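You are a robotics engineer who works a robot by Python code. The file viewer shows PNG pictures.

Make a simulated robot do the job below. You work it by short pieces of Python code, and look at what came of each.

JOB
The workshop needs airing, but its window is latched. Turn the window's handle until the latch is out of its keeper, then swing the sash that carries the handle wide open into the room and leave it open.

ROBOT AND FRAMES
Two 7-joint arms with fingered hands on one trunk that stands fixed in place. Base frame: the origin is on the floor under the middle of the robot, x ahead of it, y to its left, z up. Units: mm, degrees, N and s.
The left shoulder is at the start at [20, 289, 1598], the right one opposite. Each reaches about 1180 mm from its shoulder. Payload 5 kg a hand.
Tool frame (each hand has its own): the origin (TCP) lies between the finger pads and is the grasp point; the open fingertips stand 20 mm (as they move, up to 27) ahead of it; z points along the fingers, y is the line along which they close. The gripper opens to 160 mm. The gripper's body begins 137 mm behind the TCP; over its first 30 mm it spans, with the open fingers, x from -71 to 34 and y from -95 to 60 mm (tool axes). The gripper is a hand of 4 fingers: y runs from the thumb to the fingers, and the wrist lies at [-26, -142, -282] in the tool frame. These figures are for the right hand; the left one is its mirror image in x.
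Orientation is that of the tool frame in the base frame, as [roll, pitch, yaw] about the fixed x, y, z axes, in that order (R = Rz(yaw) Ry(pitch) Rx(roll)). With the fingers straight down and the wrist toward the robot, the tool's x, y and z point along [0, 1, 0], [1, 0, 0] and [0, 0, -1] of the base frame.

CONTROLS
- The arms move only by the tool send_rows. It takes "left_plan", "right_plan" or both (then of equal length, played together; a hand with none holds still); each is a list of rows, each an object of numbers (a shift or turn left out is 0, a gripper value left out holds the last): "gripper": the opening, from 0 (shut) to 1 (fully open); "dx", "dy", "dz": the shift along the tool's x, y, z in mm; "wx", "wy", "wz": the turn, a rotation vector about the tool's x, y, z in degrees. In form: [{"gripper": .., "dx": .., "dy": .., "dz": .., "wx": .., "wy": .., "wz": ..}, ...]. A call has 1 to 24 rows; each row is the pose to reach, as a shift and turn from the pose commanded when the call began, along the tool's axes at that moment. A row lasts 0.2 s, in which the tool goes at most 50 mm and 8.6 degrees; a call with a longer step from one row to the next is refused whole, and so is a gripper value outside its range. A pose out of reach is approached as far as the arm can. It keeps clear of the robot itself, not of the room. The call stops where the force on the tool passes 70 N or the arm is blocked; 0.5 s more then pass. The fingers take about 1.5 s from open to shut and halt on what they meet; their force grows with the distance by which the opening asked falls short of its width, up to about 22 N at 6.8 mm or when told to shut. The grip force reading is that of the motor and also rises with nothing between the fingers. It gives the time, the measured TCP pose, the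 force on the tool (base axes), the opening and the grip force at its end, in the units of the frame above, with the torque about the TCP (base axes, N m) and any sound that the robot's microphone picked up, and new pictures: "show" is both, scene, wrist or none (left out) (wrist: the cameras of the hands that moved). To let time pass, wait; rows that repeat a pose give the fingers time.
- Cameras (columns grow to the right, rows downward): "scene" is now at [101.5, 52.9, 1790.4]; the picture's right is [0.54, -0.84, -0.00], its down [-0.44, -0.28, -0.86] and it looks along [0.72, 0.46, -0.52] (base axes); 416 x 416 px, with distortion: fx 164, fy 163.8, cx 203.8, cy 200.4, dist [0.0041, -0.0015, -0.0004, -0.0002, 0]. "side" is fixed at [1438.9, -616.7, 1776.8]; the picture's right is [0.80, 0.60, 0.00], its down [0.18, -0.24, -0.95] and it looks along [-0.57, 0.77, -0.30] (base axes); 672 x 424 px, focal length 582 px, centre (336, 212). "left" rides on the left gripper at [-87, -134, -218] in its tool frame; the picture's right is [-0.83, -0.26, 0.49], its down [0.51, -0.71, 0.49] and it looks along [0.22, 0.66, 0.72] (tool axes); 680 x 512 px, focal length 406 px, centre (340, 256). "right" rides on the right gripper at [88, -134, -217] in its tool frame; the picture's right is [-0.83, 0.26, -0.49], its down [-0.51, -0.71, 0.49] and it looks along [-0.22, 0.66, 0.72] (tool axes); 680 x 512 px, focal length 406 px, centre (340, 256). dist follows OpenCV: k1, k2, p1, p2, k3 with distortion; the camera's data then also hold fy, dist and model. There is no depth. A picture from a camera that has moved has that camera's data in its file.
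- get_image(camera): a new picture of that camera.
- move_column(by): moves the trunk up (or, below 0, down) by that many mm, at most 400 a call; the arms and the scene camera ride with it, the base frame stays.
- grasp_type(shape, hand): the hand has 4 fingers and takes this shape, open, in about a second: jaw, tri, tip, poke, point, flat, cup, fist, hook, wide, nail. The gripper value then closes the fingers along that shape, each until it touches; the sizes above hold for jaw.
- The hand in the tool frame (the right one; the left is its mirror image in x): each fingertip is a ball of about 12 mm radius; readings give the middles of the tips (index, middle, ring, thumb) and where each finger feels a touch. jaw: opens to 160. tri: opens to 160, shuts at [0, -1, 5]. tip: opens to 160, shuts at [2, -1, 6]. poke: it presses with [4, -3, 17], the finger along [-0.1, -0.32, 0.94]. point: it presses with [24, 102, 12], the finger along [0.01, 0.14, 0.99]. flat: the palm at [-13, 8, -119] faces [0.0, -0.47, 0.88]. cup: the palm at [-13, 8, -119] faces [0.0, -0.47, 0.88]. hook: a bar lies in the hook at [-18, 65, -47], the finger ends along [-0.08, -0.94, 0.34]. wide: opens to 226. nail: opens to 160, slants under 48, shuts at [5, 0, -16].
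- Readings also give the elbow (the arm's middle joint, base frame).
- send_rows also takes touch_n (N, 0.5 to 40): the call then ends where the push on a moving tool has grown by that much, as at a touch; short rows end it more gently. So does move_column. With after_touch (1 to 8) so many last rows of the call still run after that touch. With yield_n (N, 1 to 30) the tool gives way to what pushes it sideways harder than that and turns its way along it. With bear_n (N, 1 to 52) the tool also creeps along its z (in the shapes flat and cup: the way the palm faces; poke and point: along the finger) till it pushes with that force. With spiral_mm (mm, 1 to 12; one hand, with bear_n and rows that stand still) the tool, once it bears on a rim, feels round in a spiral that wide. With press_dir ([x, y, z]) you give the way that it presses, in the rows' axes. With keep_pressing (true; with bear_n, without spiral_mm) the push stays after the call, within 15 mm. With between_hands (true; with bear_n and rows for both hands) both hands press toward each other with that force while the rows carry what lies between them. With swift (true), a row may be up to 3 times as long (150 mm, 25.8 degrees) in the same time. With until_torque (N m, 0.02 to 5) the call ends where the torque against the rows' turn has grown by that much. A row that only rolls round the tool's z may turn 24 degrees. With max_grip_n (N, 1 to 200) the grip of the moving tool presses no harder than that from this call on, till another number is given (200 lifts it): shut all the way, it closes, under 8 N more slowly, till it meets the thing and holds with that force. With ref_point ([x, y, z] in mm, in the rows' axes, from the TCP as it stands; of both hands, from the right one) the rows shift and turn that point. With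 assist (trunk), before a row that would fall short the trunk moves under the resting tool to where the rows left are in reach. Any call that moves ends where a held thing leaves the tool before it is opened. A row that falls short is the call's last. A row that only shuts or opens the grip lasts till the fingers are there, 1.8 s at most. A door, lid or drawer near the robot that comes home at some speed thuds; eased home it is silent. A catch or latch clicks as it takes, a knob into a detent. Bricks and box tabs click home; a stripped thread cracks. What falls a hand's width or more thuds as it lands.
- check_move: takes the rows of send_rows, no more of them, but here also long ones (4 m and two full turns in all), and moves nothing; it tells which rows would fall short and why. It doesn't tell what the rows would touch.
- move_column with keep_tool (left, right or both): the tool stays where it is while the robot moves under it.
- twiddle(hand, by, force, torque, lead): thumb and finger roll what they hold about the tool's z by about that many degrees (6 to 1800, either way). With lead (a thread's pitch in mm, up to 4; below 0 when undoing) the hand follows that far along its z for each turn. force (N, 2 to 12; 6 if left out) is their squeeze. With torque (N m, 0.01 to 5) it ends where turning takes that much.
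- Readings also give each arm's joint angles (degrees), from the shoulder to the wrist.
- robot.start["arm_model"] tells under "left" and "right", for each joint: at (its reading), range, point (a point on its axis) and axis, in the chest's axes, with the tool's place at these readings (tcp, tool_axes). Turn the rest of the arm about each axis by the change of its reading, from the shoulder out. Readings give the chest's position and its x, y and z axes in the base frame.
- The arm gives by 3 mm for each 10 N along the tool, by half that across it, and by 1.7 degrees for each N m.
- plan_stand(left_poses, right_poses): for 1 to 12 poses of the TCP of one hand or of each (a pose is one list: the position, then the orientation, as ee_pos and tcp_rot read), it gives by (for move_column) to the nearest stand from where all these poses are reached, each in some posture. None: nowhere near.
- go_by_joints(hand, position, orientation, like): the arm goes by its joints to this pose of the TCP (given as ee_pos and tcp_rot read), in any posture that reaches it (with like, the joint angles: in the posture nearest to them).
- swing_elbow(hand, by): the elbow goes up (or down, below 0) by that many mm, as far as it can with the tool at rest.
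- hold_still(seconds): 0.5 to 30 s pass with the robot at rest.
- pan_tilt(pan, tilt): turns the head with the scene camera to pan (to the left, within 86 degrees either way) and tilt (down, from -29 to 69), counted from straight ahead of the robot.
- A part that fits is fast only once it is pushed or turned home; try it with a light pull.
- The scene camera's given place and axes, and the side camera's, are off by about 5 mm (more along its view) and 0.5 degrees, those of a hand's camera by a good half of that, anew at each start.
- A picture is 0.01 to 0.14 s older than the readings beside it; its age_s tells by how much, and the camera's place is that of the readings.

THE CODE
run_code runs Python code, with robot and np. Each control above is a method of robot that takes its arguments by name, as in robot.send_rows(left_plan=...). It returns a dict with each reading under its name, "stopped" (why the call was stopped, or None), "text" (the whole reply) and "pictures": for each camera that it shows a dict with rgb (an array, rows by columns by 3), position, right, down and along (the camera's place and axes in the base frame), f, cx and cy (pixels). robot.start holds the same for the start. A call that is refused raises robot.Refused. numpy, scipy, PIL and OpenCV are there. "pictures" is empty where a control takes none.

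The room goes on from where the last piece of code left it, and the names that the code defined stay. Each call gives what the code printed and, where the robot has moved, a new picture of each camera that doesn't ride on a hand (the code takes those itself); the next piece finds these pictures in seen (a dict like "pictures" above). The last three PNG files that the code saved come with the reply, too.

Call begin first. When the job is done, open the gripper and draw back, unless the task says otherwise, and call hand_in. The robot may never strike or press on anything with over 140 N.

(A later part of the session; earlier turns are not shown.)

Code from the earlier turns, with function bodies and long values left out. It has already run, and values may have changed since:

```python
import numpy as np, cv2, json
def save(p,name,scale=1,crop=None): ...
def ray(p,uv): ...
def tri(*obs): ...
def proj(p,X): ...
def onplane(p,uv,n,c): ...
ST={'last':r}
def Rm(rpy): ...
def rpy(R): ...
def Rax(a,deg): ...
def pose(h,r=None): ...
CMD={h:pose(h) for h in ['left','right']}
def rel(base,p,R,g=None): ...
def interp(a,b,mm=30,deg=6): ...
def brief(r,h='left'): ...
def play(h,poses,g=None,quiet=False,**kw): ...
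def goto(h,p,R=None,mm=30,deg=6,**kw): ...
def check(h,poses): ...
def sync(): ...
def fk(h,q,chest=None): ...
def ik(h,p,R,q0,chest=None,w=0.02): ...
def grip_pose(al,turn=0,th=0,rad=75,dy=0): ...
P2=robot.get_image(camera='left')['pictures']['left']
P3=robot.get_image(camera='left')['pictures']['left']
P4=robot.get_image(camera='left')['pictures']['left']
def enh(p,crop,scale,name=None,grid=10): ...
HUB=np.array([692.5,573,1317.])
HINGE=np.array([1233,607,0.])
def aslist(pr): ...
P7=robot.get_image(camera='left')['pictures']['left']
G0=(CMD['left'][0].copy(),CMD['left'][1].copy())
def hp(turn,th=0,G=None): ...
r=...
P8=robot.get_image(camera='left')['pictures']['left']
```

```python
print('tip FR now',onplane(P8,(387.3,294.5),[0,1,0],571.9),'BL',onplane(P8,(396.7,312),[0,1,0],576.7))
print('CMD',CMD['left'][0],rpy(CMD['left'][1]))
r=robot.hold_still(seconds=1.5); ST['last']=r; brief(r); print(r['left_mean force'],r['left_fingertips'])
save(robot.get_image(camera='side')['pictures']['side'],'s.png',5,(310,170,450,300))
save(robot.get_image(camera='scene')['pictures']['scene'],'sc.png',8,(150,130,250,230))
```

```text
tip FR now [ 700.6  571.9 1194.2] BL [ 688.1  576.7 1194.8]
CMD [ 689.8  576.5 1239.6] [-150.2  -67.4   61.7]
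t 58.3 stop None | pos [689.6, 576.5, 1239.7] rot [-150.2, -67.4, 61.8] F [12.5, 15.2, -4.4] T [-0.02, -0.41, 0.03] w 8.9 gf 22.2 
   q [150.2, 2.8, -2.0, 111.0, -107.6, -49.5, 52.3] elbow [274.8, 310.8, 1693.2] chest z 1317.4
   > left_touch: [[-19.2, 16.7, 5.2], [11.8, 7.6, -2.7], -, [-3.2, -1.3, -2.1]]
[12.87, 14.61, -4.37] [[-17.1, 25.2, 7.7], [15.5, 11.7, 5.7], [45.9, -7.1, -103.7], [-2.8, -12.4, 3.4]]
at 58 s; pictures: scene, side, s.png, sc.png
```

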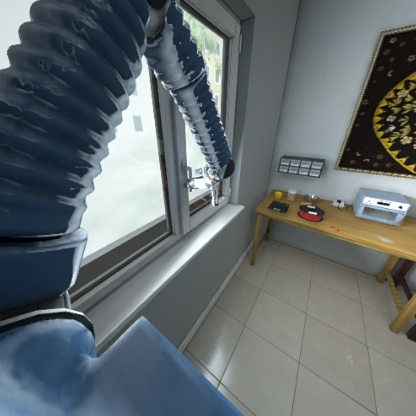

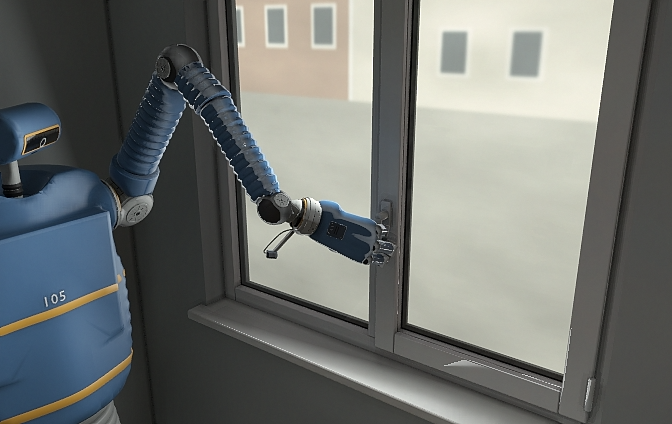

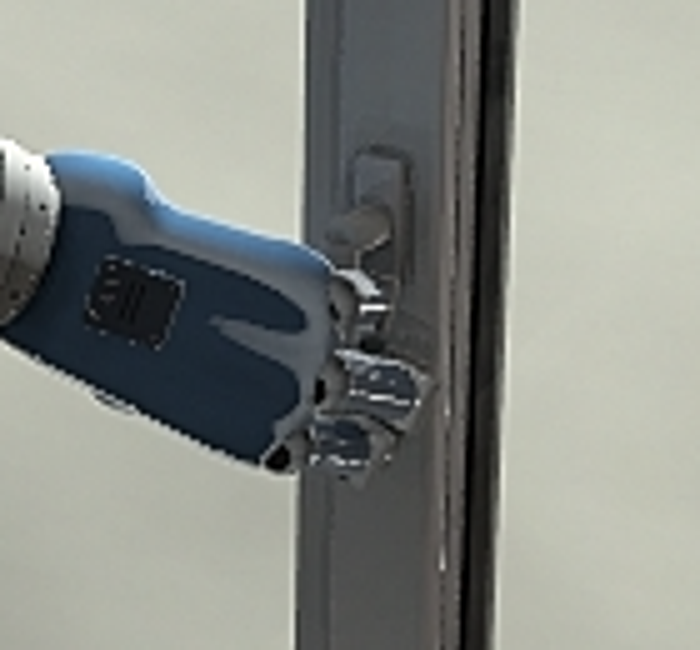

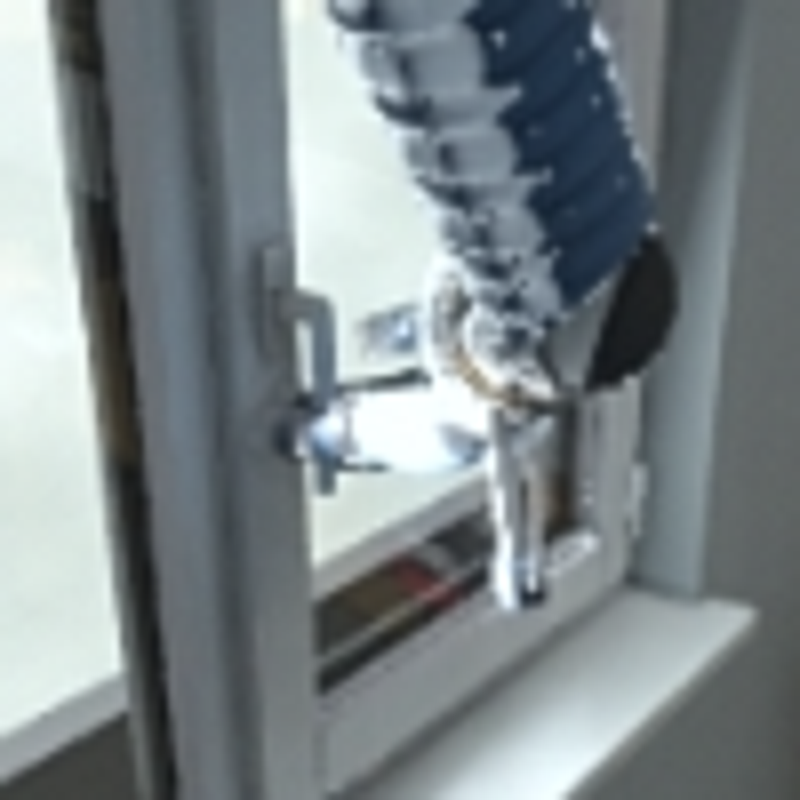

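```python
def hubT(r):
    p=np.array(r['left_ee_pos']);F=np.array(r['left_contact_force']);T=np.array(r['left_wrist_torque'])
    M=np.cross((p-HUB)/1000,F)+T
    return round(float(M[1]),2)   # >0: I push the tip toward +x
def shift(h,d,n=2,g=None,**kw):
    R=pose(h)[1]; d=R.T@np.array(d,float)
    rows=[dict(dx=float(d[0]*k/n),dy=float(d[1]*k/n),dz=float(d[2]*k/n),**({} if g is None else {'gripper':g})) for k in range(1,n+1)]
    r=robot.send_rows(**{h+'_plan':rows},**kw); ST['last']=r; CMD[h]=pose(h); return r
def line(r):
    print(r['stopped'],r['left_ee_pos'],r['left_tcp_rot'],'F',r['left_contact_force'],'T',r['left_wrist_torque'],'hubT',hubT(r),'w',r['left_gripper_width'],[l for l in r['text'].split('\n') if 'sound' in l or 'heard' in l or 'click' in l])
for i in range(3):
    r=shift('left',[-4,1,0],touch_n=12); line(r)
    if abs(hubT(r))>2.3: break
P8=robot.get_image(camera='left')['pictures']['left']; save(P8,'l.png',3,(260,230,500,480))
```

```text
None [686.0, 576.6, 1240.4] [-150.4, -67.4, 61.9] F [17.8, 13.4, -3.8] T [-0.05, -0.39, 0.06] hubT -1.78 w 9.0 []
None [684.1, 577.7, 1241.3] [-150.8, -67.7, 62.2] F [23.0, 13.5, -2.5] T [-0.03, -0.45, 0.14] hubT -2.21 w 9.2 []
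None [681.6, 578.1, 1241.2] [-150.8, -67.7, 62.3] F [26.9, 14.4, -3.7] T [0.02, -0.47, 0.17] hubT -2.55 w 9.9 []
at 61 s; pictures: scene, side, l.png
```

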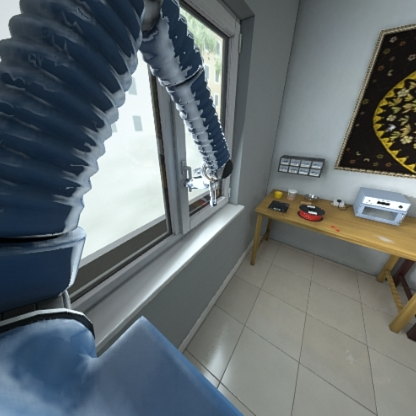

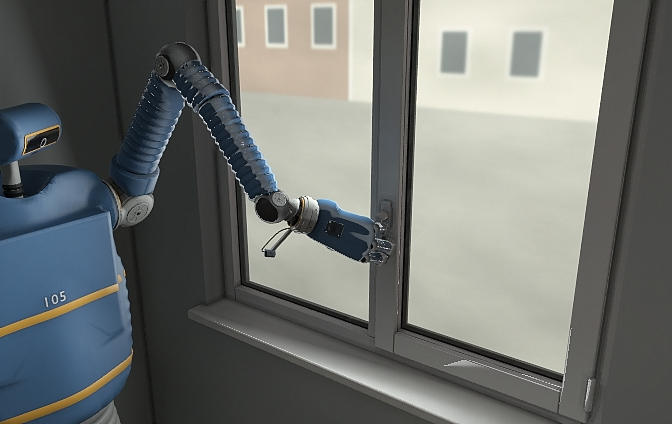

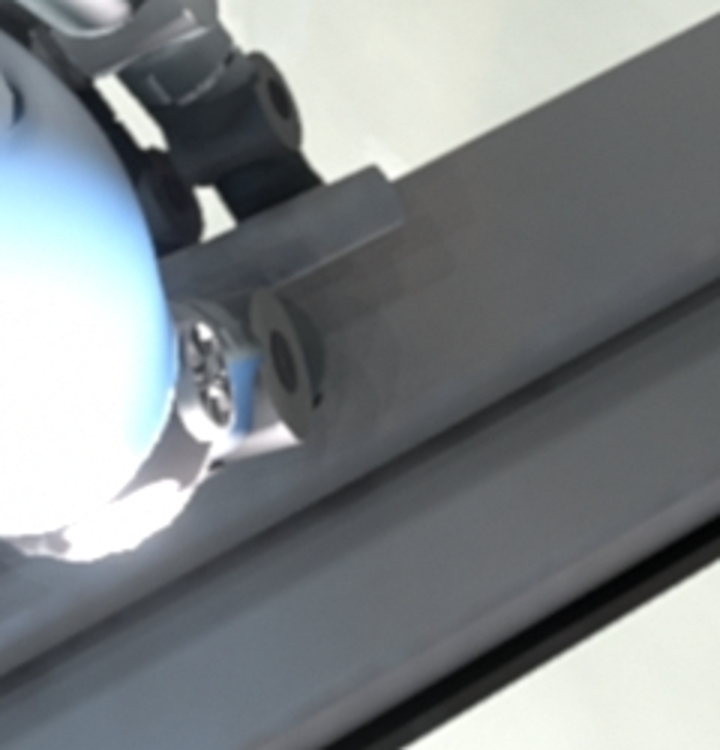

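```python
r=shift('left',[14,2,-1],n=3); line(r)
r=shift('left',[0,0,0],n=2,g=0.35); line(r)
r=shift('left',[0,0,0],n=3); line(r)
sync()
tgt=grip_pose(15,rad=98)
r=goto('left',*tgt,mm=6,deg=3)
sync(); r=goto('left',*tgt,mm=6,deg=3)
P9=robot.get_image(camera='left')['pictures']['left']; save(P9,'l.png',3,(260,230,500,480))
```

```text
None [687.1, 578.6, 1239.9] [-149.9, -67.4, 61.6] F [1.4, 8.9, -2.5] T [-0.01, -0.21, 0.07] hubT -0.33 w 9.5 []
None [687.4, 579.1, 1240.2] [-150.2, -67.6, 62.1] F [-0.6, 0.1, 0.0] T [0.04, -0.01, 0.0] hubT 0.04 w 55.3 []
None [687.4, 579.1, 1240.1] [-150.2, -67.6, 62.1] F [-1.1, -0.2, -0.5] T [0.02, 0.01, 0.0] hubT 0.09 w 55.3 []
t 66.8 stop None | pos [692.2, 568.1, 1218.9] rot [-177.4, -75.2, 86.9] F [0.5, 0.1, 0.1] T [0.02, 0.02, 0.0] w 55.3 gf 0.1 
   q [144.7, -0.3, -2.6, 115.2, -120.7, -59.0, 74.1] elbow [307.5, 289.2, 1662.0] chest z 1317.8
   > left joints allow a turn about the tool's z of: [200.0, -130.0]
t 67.5 stop None | pos [692.9, 574.6, 1218.1] rot [179.8, -74.6, 90.7] F [0.4, 0.2, -0.6] T [-0.04, -0.03, 0.0] w 55.3 gf 0.0 
   q [144.4, 0.0, -2.8, 114.4, -119.9, -59.2, 74.5] elbow [311.5, 290.7, 1662.9] chest z 1317.8
   > left joints allow a turn about the tool's z of: [200.0, -130.0]
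at 67 s; pictures: scene, side, l.png
```

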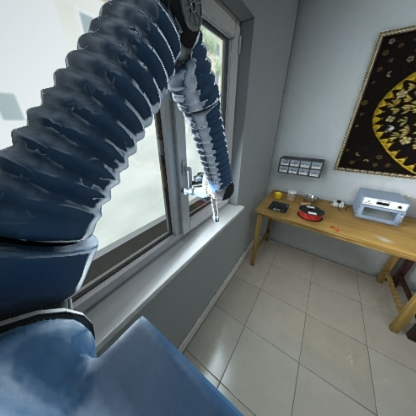

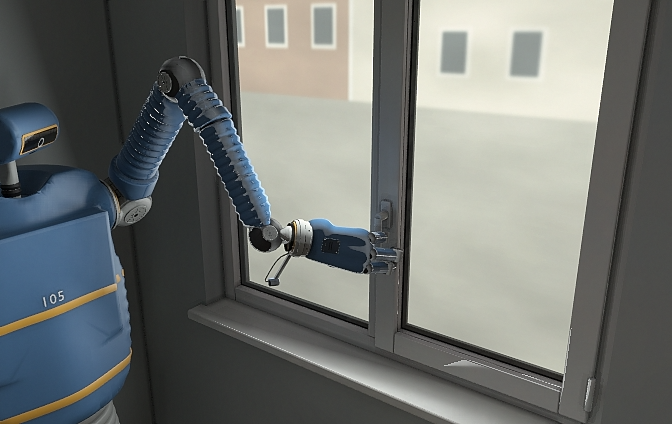

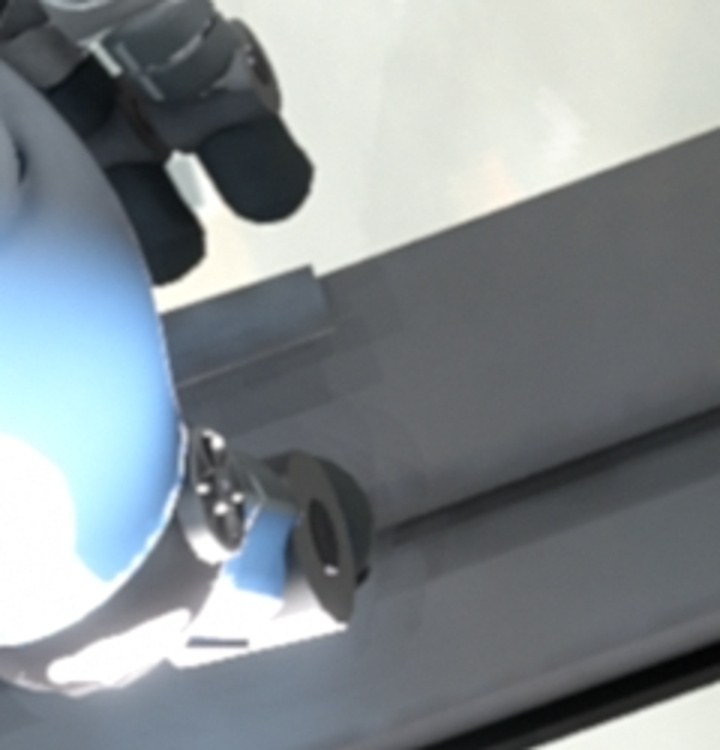

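```python
def lever_ang(r):
    p,R=pose('left',r); t=r.get('left_touch')
    try:
        th=t[3]
        if th is None or len(th)!=3: return None
        X=p+R@np.array(th,float); d=X-HUB
        rad=np.hypot(d[0],d[2])
        return round(float(np.degrees(np.arctan2(d[0],-d[2])+np.arcsin(8/rad))),1),round(float(rad),1),round(float(X[1]),1)
    except Exception as e: return str(e)
r=shift('left',[0,0,0],n=3,g=0.0); line(r); print(r.get('left_touch'),lever_ang(r))
for i in range(9):
    r=shift('left',[4,0,0],touch_n=12); line(r); la=lever_ang(r); print('    ',r.get('left_touch'),la)
    if abs(hubT(r))>3.9 or (isinstance(la,tuple) and la[0]>4): break
P9=robot.get_image(camera='left')['pictures']['left']; save(P9,'l.png',3,(260,230,500,480))
```

```text
None [692.8, 576.7, 1218.4] [179.4, -74.6, 91.0] F [1.0, 5.1, 0.5] T [-0.1, -0.06, 0.05] hubT -0.16 w 8.6 []
[[-15.6, 10.8, 3.0], [13.5, 7.3, -1.9], None, [-2.1, -4.7, -0.8]] (2.1, 100.5, 575.3)
None [693.9, 576.2, 1218.4] [179.8, -74.5, 90.8] F [-4.8, 5.5, 0.1] T [-0.08, -0.03, 0.05] hubT 0.44 w 8.1 []
     [[-16.3, 8.8, 2.9], [12.7, 5.7, -2.4], None, [-3.2, -7.0, -0.8]] (1.4, 101.6, 574.5)
None [695.3, 577.6, 1217.0] [179.9, -74.6, 90.9] F [-12.5, 5.5, 0.9] T [-0.08, -0.1, -0.03] hubT 1.15 w 7.3 []
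     [[-16.0, 6.1, 1.6], [13.7, 4.3, -2.4], None, [-1.4, -10.1, -2.6]] (0.4, 100.9, 574.6)
None [698.2, 577.1, 1217.6] [-179.7, -74.6, 90.5] F [-17.3, 5.7, 0.9] T [0.0, -0.02, -0.05] hubT 1.69 w 6.8 []
     [[-15.4, 4.1, 1.5], [13.7, 0.4, -3.0], None, [0.0, -10.8, -3.1]] (1.7, 98.7, 574.0)
None [699.2, 578.7, 1217.7] [-179.2, -74.6, 90.0] F [-22.4, 5.0, 0.5] T [-0.04, -0.07, -0.11] hubT 2.15 w 6.5 []
     [[-16.3, 2.9, 1.0], [14.3, -0.4, -4.5], None, [1.3, -12.5, -4.1]] (1.3, 97.1, 574.9)
None [702.2, 577.6, 1218.3] [-179.2, -74.6, 90.0] F [-27.6, 3.0, 0.8] T [0.0, -0.02, -0.09] hubT 2.7 w 7.4 []
     [[-14.1, 0.2, 1.0], [13.9, -1.8, -3.8], None, [0.1, -16.2, -4.1]] (0.9, 97.7, 573.5)
None [706.2, 576.7, 1216.5] [-179.2, -74.6, 90.0] F [-29.1, 1.7, 1.0] T [-0.03, -0.05, -0.1] hubT 2.86 w 7.8 []
     [[-15.0, -0.8, 0.8], [13.7, -2.2, -4.2], None, [0.6, -17.0, -3.9]] (2.8, 98.9, 572.9)
None [710.3, 577.3, 1217.7] [-179.4, -74.8, 90.2] F [-29.2, 1.6, 0.3] T [0.04, -0.06, -0.1] hubT 2.83 w 7.9 []
     [[-16.3, 0.0, 1.0], [14.2, -3.9, -4.3], None, [0.5, -17.2, -3.5]] (5.1, 97.9, 573.8)
at 77 s; pictures: scene, side, l.png
```

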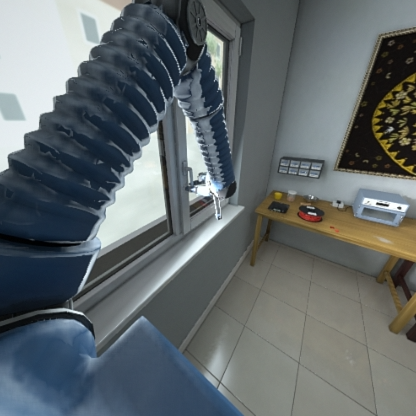

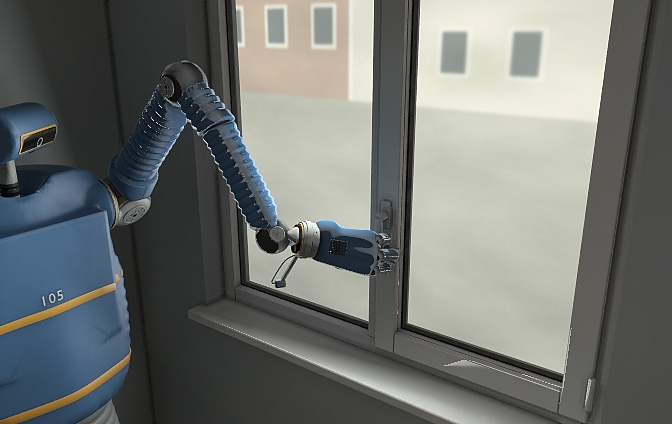

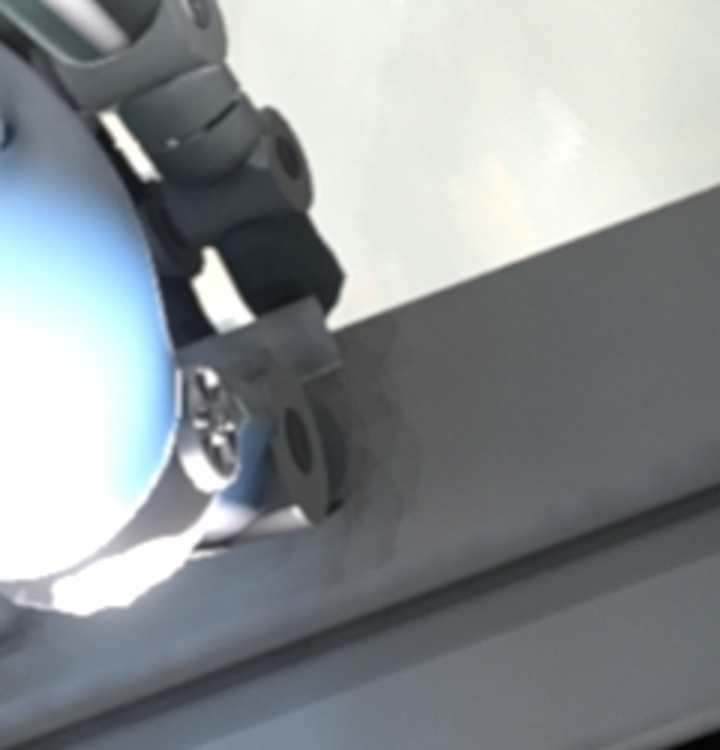

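```python
def arc_step(da,extra_rot=0,rad_t=99,y_t=577,n=4,**kw):
    p,R=pose('left'); d=p-HUB; rad=np.hypot(d[0],d[2]); u=np.array([d[0],0,d[2]])/rad
    corr=np.clip(0.6*(rad_t-rad),-3,3)*u+np.array([0,np.clip(0.6*(y_t-p[1]),-2,2),0])
    rows=[]
    for k in range(1,n+1):
        T=Rax([0,-1,0],da*k/n)
        rows.append(rel((p,R),HUB+T@(d+corr*k/n),Rax([0,-1,0],(da+extra_rot)*k/n)@R))
    r=robot.send_rows(left_plan=rows,**kw); ST['last']=r; CMD['left']=pose('left'); return r
def hand_ang():
    y=pose('left')[1][:,1]; return round(float(np.degrees(np.arctan2(y[2],y[0]))),1)
for i in range(4):
    r=arc_step(10,extra_rot=3 if i==0 else 0,touch_n=18); line(r); print('    ',r.get('left_touch'),lever_ang(r),hand_ang(),r['left_joint angles'],r['left_elbow'])
    if r['stopped'] or abs(hubT(r))>4.2: break
P9=robot.get_image(camera='left')['pictures']['left']; save(P9,'l.png',3,(260,230,500,480))
```

```text
None [726.8, 575.8, 1220.5] [140.5, -70.1, 128.5] F [-28.3, 4.7, -2.4] T [0.03, 0.03, -0.15] hubT 2.84 w 7.4 []
     [[-15.1, -1.9, 0.7], [14.3, -3.6, -3.8], None, [1.1, -17.9, -1.9]] (14.1, 100.2, 574.0) 12.5 [139.5, -0.2, -3.2, 110.7, -125.0, -65.7, 87.7] [339.8, 289.3, 1636.4]
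None [742.5, 576.8, 1227.8] [123.4, -62.7, 144.3] F [-27.6, 3.5, -7.3] T [0.01, 0.0, -0.13] hubT 2.83 w 7.4 []
     [[-14.4, -2.5, 1.3], [14.7, -4.6, -3.7], None, [1.1, -18.4, -3.5]] (23.5, 99.8, 573.5) 22.5 [136.9, 0.2, -2.9, 109.5, -127.9, -72.6, 97.4] [349.1, 291.2, 1620.7]
None [757.3, 577.7, 1238.1] [113.4, -54.2, 152.7] F [-26.5, 3.6, -13.8] T [0.03, 0.01, -0.1] hubT 3.0 w 7.4 []
     [[-15.5, -1.5, -0.1], [14.2, -3.6, -5.2], None, [0.6, -17.4, -3.5]] (34.2, 100.0, 574.3) 32.5 [134.1, -0.1, -3.1, 107.7, -129.3, -79.1, 106.5] [363.7, 288.9, 1604.8]
None [768.8, 577.4, 1247.2] [107.3, -45.4, 157.4] F [-21.6, 4.7, -18.9] T [0.12, 0.0, -0.09] hubT 2.95 w 7.4 []
     [[-14.2, -1.9, 0.4], [14.9, -4.0, -4.7], None, [0.9, -17.6, -2.9]] (42.2, 101.6, 574.6) 42.1 [131.5, -0.3, -3.2, 105.4, -129.8, -85.2, 114.5] [377.4, 289.6, 1587.6]
at 82 s; pictures: scene, side, l.png
```

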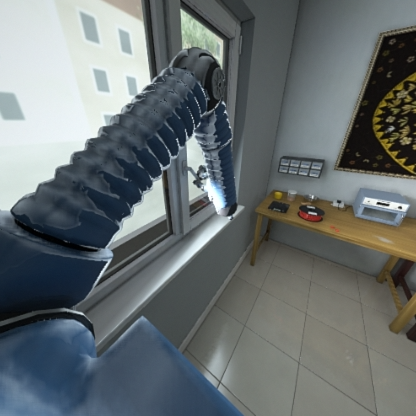

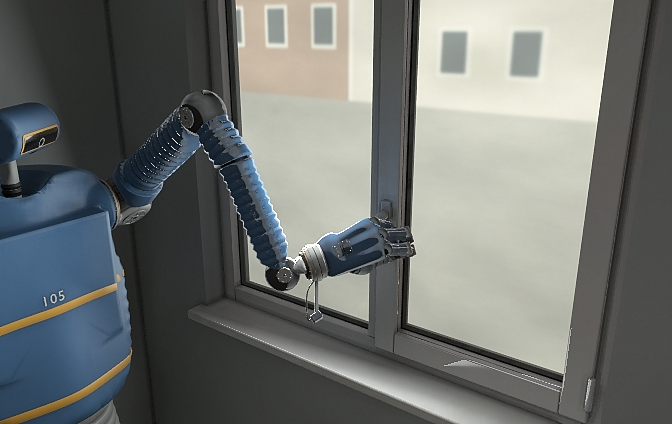

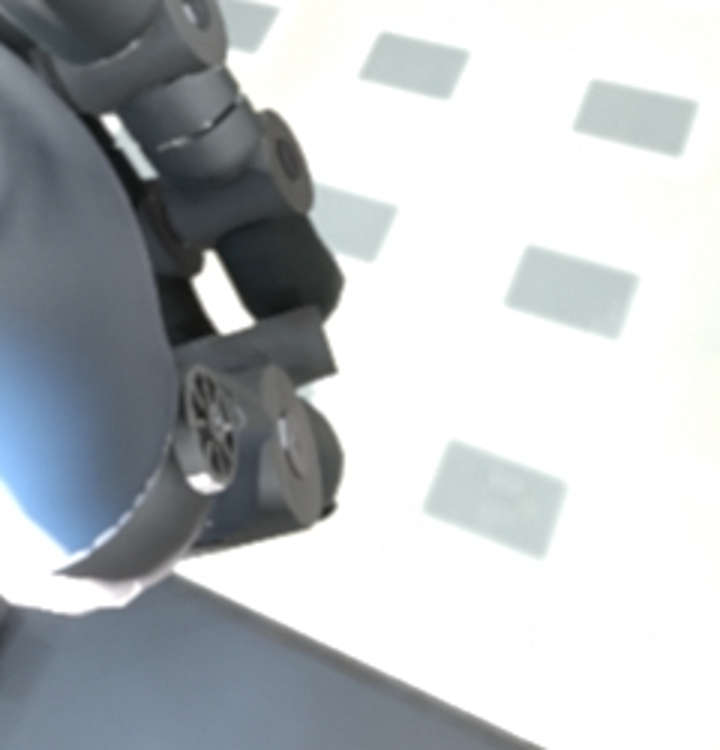

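```python
for i in range(4):
    r=arc_step(10,extra_rot=-1.5,rad_t=100,touch_n=18); line(r); print('    ',r.get('left_touch'),lever_ang(r),hand_ang(),r['left_joint angles'],r['left_elbow'])
    if r['stopped'] or abs(hubT(r))>4.2: break
P9=robot.get_image(camera='left')['pictures']['left']; save(P9,'l.png',3,(260,230,500,480))
```

```text
None [778.9, 578.7, 1261.8] [103.2, -37.4, 160.2] F [-18.6, 3.6, -22.3] T [0.12, -0.05, -0.11] hubT 2.9 w 7.4 []
     [[-15.3, -1.9, 0.0], [14.2, -4.3, -4.9], None, [0.2, -17.8, -4.4]] (52.0, 100.6, 574.3) 50.7 [129.3, 0.2, -2.6, 102.3, -129.6, -90.6, 120.0] [386.0, 294.7, 1576.5]
None [787.5, 579.2, 1277.4] [99.9, -29.2, 161.7] F [-15.6, 5.8, -25.0] T [0.15, -0.03, -0.1] hubT 2.96 w 7.3 []
     [[-14.9, -2.9, 0.9], [14.5, -4.0, -5.9], None, [0.2, -19.1, -4.8]] (61.2, 100.5, 574.4) 59.3 [127.5, 0.3, -2.6, 99.5, -129.1, -95.2, 126.2] [396.4, 291.0, 1560.2]
None [794.4, 574.0, 1293.2] [97.0, -21.4, 163.2] F [-9.5, 3.0, -27.1] T [0.13, -0.06, -0.02] hubT 2.93 w 7.4 []
     [[-14.3, -2.4, 1.2], [13.8, -4.4, -5.5], None, [0.5, -19.6, -4.4]] (70.6, 101.6, 569.7) 67.5 [125.7, 0.1, -2.3, 96.2, -127.7, -99.8, 131.3] [404.8, 290.0, 1553.3]
None [797.5, 572.3, 1321.8] [94.0, -12.7, 163.7] F [-3.5, 0.1, -30.6] T [0.08, -0.17, 0.09] hubT 3.03 w 7.4 []
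     [[-15.8, -1.1, -0.1], None, None, [-2.2, -19.6, -3.8]] (86.3, 102.6, 567.9) 76.7 [124.9, -2.0, -4.4, 93.3, -124.3, -102.1, 138.3] [406.2, 275.5, 1548.2]
at 87 s; pictures: scene, side, l.png
```

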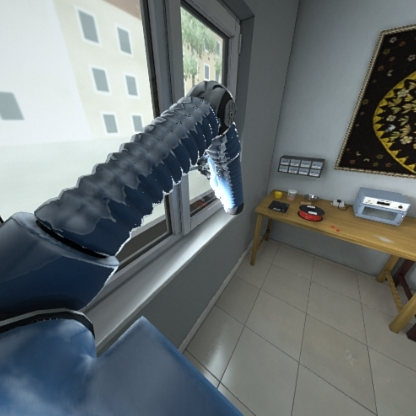

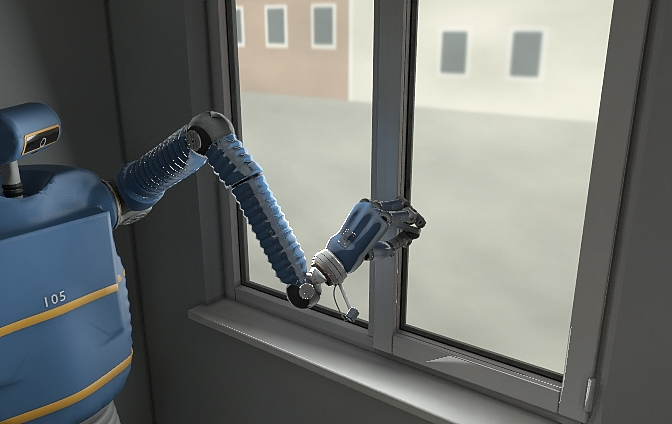

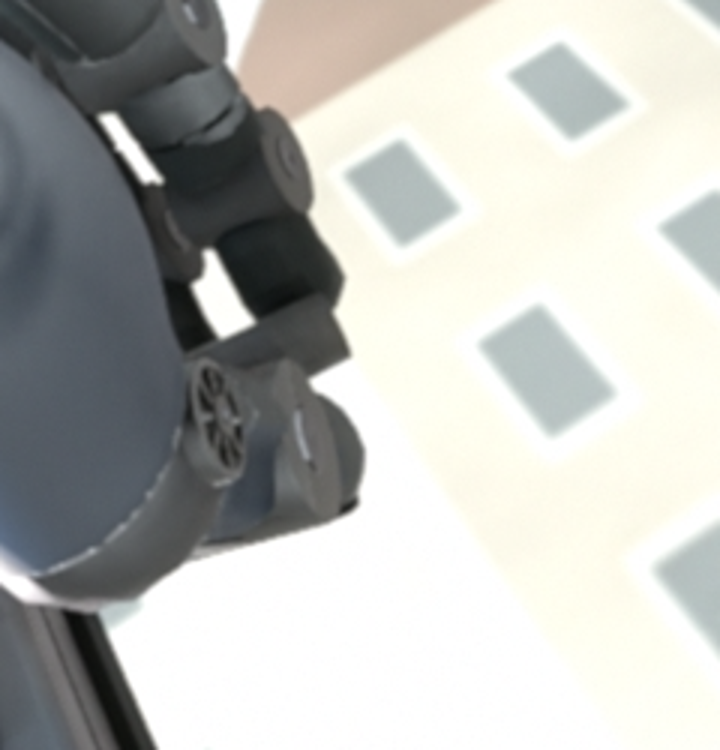

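```python
for i in range(3):
    r=arc_step(2,extra_rot=2,rad_t=104,y_t=572,n=2,touch_n=8); line(r); la=lever_ang(r); print('    ',r.get('left_touch'),la,hand_ang(),r['left_joint angles'],r['left_elbow'])
    if r['stopped'] or abs(hubT(r))>3.5 or (isinstance(la,tuple) and la[0]>89.5): break
for i in range(4):
    F=np.array(r['left_contact_force'])
    if abs(F[2])<4: break
    r=shift('left',[0,0,np.clip(F[2]*0.5,-8,8)]); line(r); print('    ',r.get('left_touch'),lever_ang(r))
print(r['text'])
P9=robot.get_image(camera='left')['pictures']['left']; save(P9,'l.png',1.5)
save(robot.get_image(camera='side')['pictures']['side'],'s.png',4,(290,160,490,380))
```

```text
None [794.9, 572.6, 1329.0] [92.8, -8.5, 164.1] F [1.8, 0.6, -32.7] T [0.14, -0.1, 0.0] hubT 3.27 w 7.4 []
     [[-17.0, -0.8, 1.1], None, None, [-2.5, -19.2, -4.3]] (90.5, 100.9, 567.7) 81.1 [124.0, -4.1, -6.7, 91.6, -120.8, -102.2, 142.2] [408.9, 261.2, 1537.6]
None [793.9, 572.6, 1326.8] [92.4, -8.2, 164.2] F [1.6, 1.9, -20.4] T [0.17, -0.15, 0.06] hubT 1.93 w 7.4 []
     [[-16.6, 1.0, 1.7], [12.6, -5.2, -6.3], None, [-2.4, -16.8, -4.9]] (90.6, 100.1, 567.2)
None [793.8, 572.1, 1320.9] [92.6, -8.4, 163.9] F [1.1, 1.8, -12.4] T [0.06, -0.12, 0.02] hubT 1.14 w 7.8 []
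     [[-17.6, 7.0, -0.8], [13.3, -1.1, -7.9], None, [-2.8, -10.3, -8.3]] (91.0, 100.3, 563.3)
None [793.6, 570.0, 1316.7] [92.6, -8.3, 164.1] F [0.6, 0.2, 0.5] T [0.01, -0.01, 0.0] hubT -0.06 w 5.0 []
     None 'NoneType' object is not subscriptable
clock: 91.9
left_ee_pos: [793.6, 570.0, 1316.7]
left_tcp_rot: [92.6, -8.3, 164.1]
left_contact_force: [0.6, 0.2, 0.5]
left_wrist_torque: [0.01, -0.01, 0.0]
left_gripper_width: 5.0
left_finger_force: 21.9
left_shape: tri
left_fingertips: [[-14.1, 9.0, 4.1], [16.1, 3.9, 2.1], [44.9, -7.3, -103.1], [-1.9, -9.7, 1.7]]
left_joint angles: [122.2, -4.1, -6.9, 90.6, -120.4, -102.6, 143.1]
left_elbow: [416.3, 262.1, 1525.6]
right_ee_pos: [558.0, -432.8, 1170.6]
right_tcp_rot: [-180.0, 0.1, 90.0]
right_contact_force: [-0.1, -1.5, -0.3]
right_wrist_torque: [0.0, 0.01, 0.01]
right_gripper_width: 160.1
right_finger_force: 0.1
right_shape: jaw
right_fingertips: [[11.6, 91.0, 4.4], [-19.1, 92.7, 5.8], [-48.6, 92.3, -0.4], [-0.8, -93.0, 3.0]]
right_joint angles: [153.8, 78.5, 42.0, 127.6, 80.3, 69.6, -131.4]
right_elbow: [93.0, -721.4, 1405.0]
left joints allow a turn about the tool's z of: [110.0, -50.0]
trunk travel left (down, up): [-320.0, 370.0]
chest position: [9.2, -2.4, 1317.3]
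chest axes: [[1.0, 0.0, -0.0069], [0.0, 1.0, 0.0018], [0.0069, -0.0018, 1.0]]
head pan, tilt: [35.0, 24.9]
at 92 s; pictures: scene, side, l.png, s.png
```

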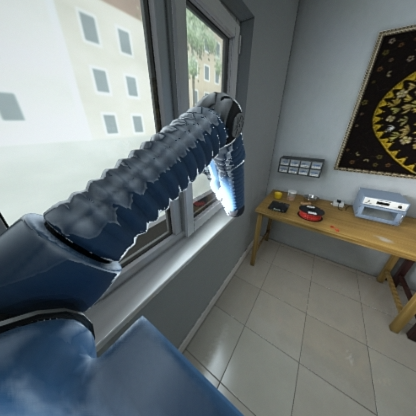

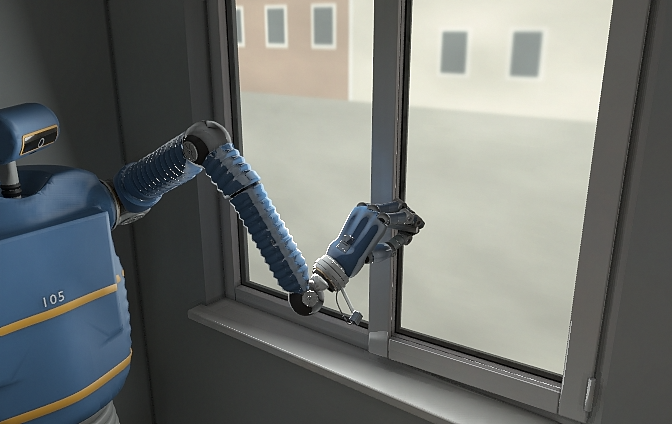

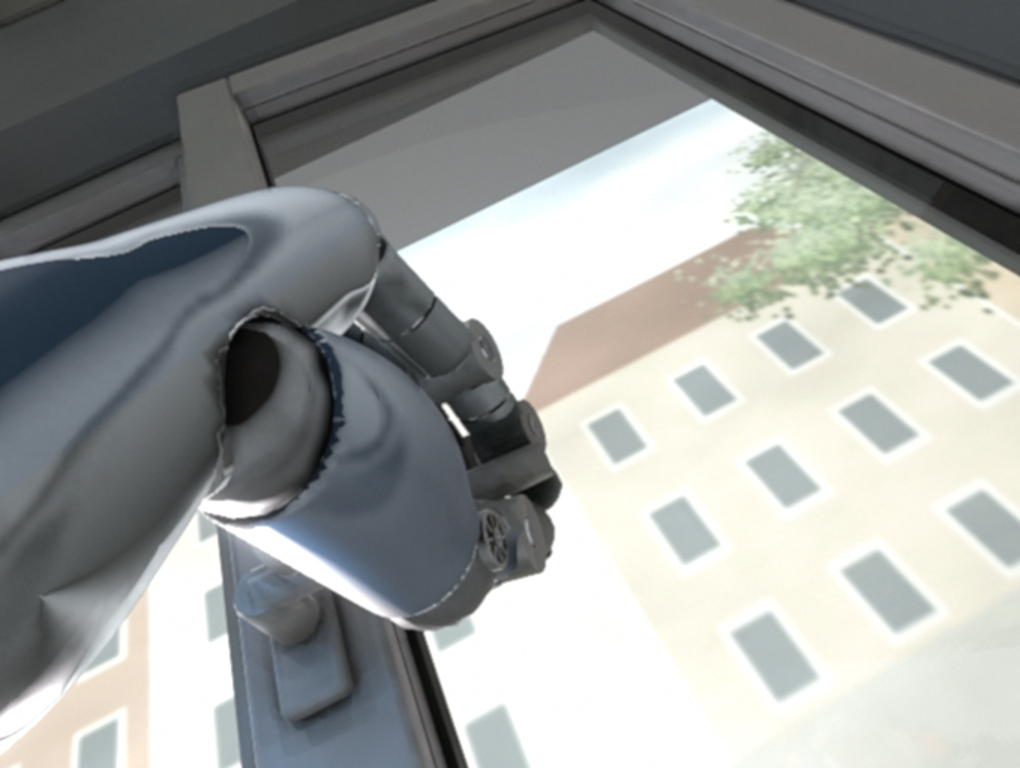

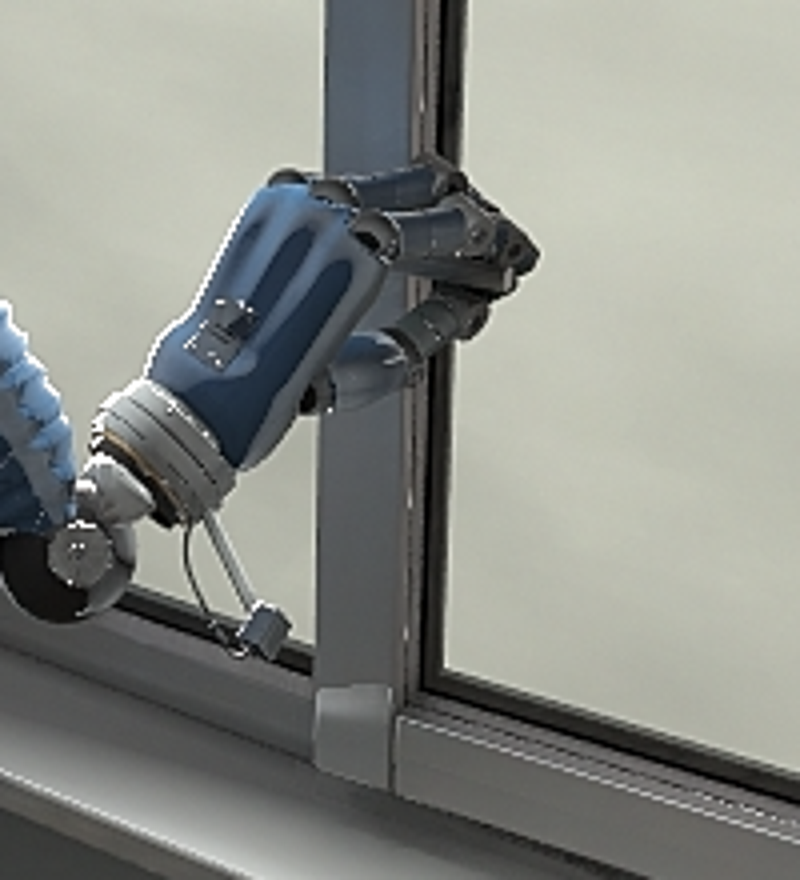

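```python
print('lever tip',onplane(P9,(365,311),[0,0,1],1317),'hub end',onplane(P9,(176,397),[0,0,1],1317))
sync()
r=goto('left',CMD['left'][0]+[-12,-6,0],mm=5,touch_n=8)
G1=(CMD['left'][0].copy(),CMD['left'][1].copy())
def sp(th,k=0.7):
    return HINGE+Rax([0,0,1],th)@(G1[0]-HINGE),Rax([0,0,1],k*th)@G1[1]
check('left',[sp(t) for t in (5,10,15,20,24,27,30)])
for a,b in [(0,4),(4,8),(8,12)]:
    r=play('left',[sp(t) for t in np.linspace(a,b,7)[1:]],touch_n=15)
    if r['stopped']: break
P10=robot.get_image(camera='left')['pictures']['left']; save(P10,'l.png',1.5)
```

```text
lever tip [ 819.7  555.7 1317. ] hub end [ 699.9  541.2 1317. ]
t 92.8 stop stopped in row 3 (left hand): the held thing left the tool; the commanded pose is now the measured one | pos [791.3, 571.7, 1315.8] rot [92.9, -8.4, 164.2] F [-2.5, 0.4, 0.0] T [0.02, -0.13, -0.05] w 0.0 gf 22.3 
   q [122.3, -4.2, -6.9, 91.0, -120.1, -102.5, 143.2] elbow [416.0, 258.5, 1527.0] chest z 1317.2
   > left_touch: [[-17.5, 9.4, -9.0], -, -, [1.2, -3.3, -7.7]]
   > left joints allow a turn about the tool's z of: [110.0, -50.0]
   > stopped in row 3 (left hand): the held thing left the tool; the commanded pose is now the measured one
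left hand would fall short: row 7 (row 7: the arm is stretched; short by 5.0 mm and 0.0 degrees; the last pose is in reach with the trunk moved by -50.0 mm; with assist the robot looks for a place from which the rows are in reach)
left fingertips at the last pose, as now bent (base frame): [[884.0, 362.0, 1322.0], [854.0, 358.0, 1322.0], [832.0, 257.0, 1314.0], [869.0, 357.0, 1305.0]]
t 94.5 stop None | pos [795.7, 540.0, 1316.3] rot [92.6, -8.4, 167.2] F [2.5, 0.8, -3.1] T [0.08, -0.14, 0.09] w 0.0 gf 22.1 
   q [121.2, -6.9, -5.4, 87.5, -116.0, -104.2, 138.9] elbow [416.8, 239.6, 1518.8] chest z 1317.9
   > left_touch: [[-16.0, 7.3, -6.5], -, -, [1.1, -3.0, -8.2]]
   > left joints allow a turn about the tool's z of: [110.0, -50.0]
t 96.2 stop None | pos [802.2, 510.2, 1315.8] rot [92.7, -8.3, 169.9] F [5.7, 1.4, -0.7] T [0.01, -0.14, 0.14] w 0.0 gf 21.9 
   q [119.9, -8.6, -3.3, 83.2, -113.4, -106.1, 134.0] elbow [421.1, 225.1, 1507.8] chest z 1316.6
   > left_touch: [[-15.7, 7.7, -5.9], -, -, [-0.1, -8.4, -28.2]]
   > left joints allow a turn about the tool's z of: [220.0, -70.0]
t 97.9 stop None | pos [807.8, 478.9, 1317.7] rot [92.8, -8.5, 172.9] F [4.9, 2.2, -1.2] T [0.06, -0.08, 0.19] w 0.0 gf 21.9 
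   q [117.8, -10.9, -2.7, 77.6, -110.3, -107.5, 128.7] elbow [427.0, 206.7, 1489.8] chest z 1316.6
   > left_touch: [[-19.9, 12.5, -17.5], -, -, [-0.5, -8.1, -27.9]]
   > left joints allow a turn about the tool's z of: [200.0, -60.0]
at 98 s; pictures: scene, side, l.png
```

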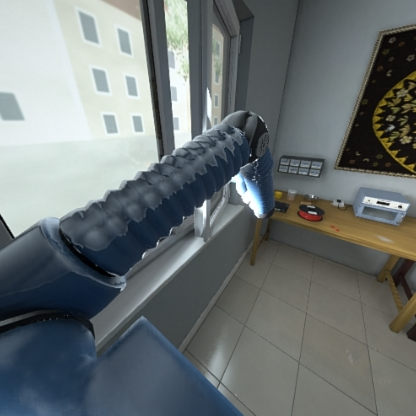

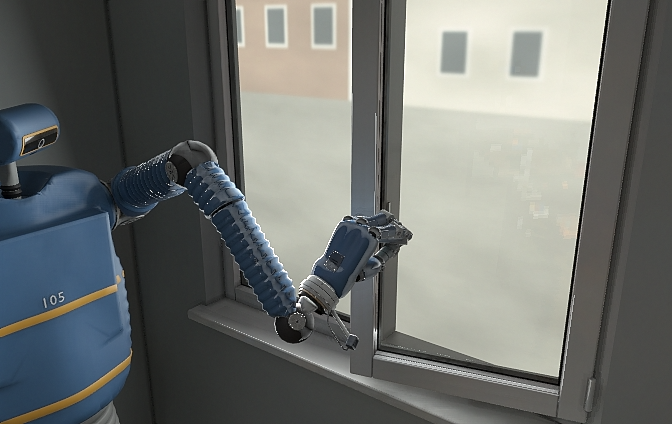

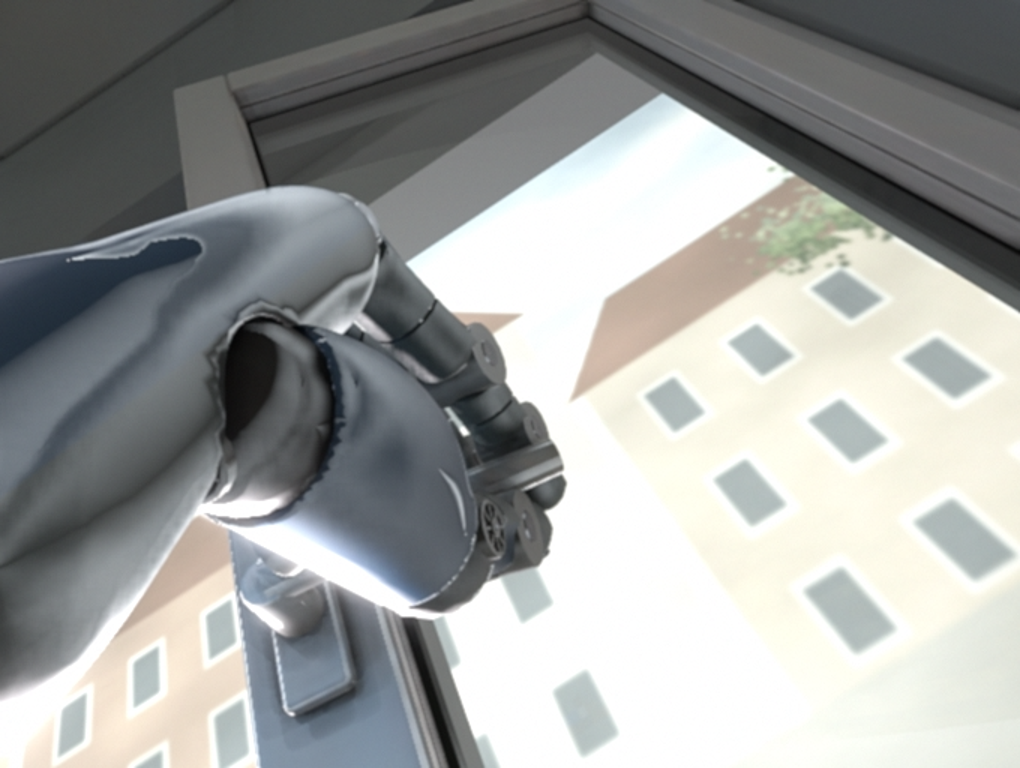

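```python
for a,b in [(12,17),(17,22),(22,26)]:
    r=play('left',[sp(t) for t in np.linspace(a,b,8)[1:]],touch_n=15)
    if r['stopped']: break
P10=robot.get_image(camera='left')['pictures']['left']; save(P10,'l.png',1.5)
S1=robot.get_image(camera='side')['pictures']['side']; save(S1,'s.png',2)
```

```text
t 100.2 stop None | pos [823.1, 442.5, 1316.7] rot [92.8, -8.3, 176.5] F [4.8, 2.2, -1.1] T [0.04, -0.02, 0.4] w 0.0 gf 22.5 
   q [114.1, -13.1, -2.1, 68.4, -108.2, -109.8, 121.2] elbow [432.3, 188.6, 1463.1] chest z 1316.5
   > left_touch: [[-15.9, 7.4, -6.2], -, [50.9, -5.6, -59.3], [-0.3, -7.6, -28.3]]
   > left joints allow a turn about the tool's z of: [180.0, -40.0]
t 102.3 stop None | pos [837.2, 409.4, 1315.9] rot [92.9, -8.5, -179.4] F [5.9, 4.3, -0.2] T [-0.03, 0.05, 0.65] w 0.0 gf 22.6 
   q [109.0, -14.7, -2.1, 55.9, -107.8, -112.0, 111.3] elbow [440.0, 176.7, 1422.2] chest z 1315.3
   > left_touch: [[-17.1, 9.0, -7.5], -, [51.2, -4.9, -59.5], [0.2, -7.9, -27.9]]
   > left joints allow a turn about the tool's z of: [160.0, -20.0]
t 104.1 stop None | pos [851.6, 383.4, 1317.0] rot [93.1, -8.7, -176.3] F [5.0, 5.4, -0.5] T [-0.01, 0.01, 0.88] w 0.0 gf 22.1 
   q [103.0, -16.1, -4.1, 42.7, -107.9, -112.5, 101.9] elbow [445.9, 168.7, 1378.7] chest z 1315.4
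   > left_touch: [[-17.8, 10.3, -8.6], -, [51.2, -5.3, -59.7], [0.2, -8.2, -27.9]]
   > left joints allow a turn about the tool's z of: [150.0, -10.0]
at 104 s; pictures: scene, side, l.png, s.png
```

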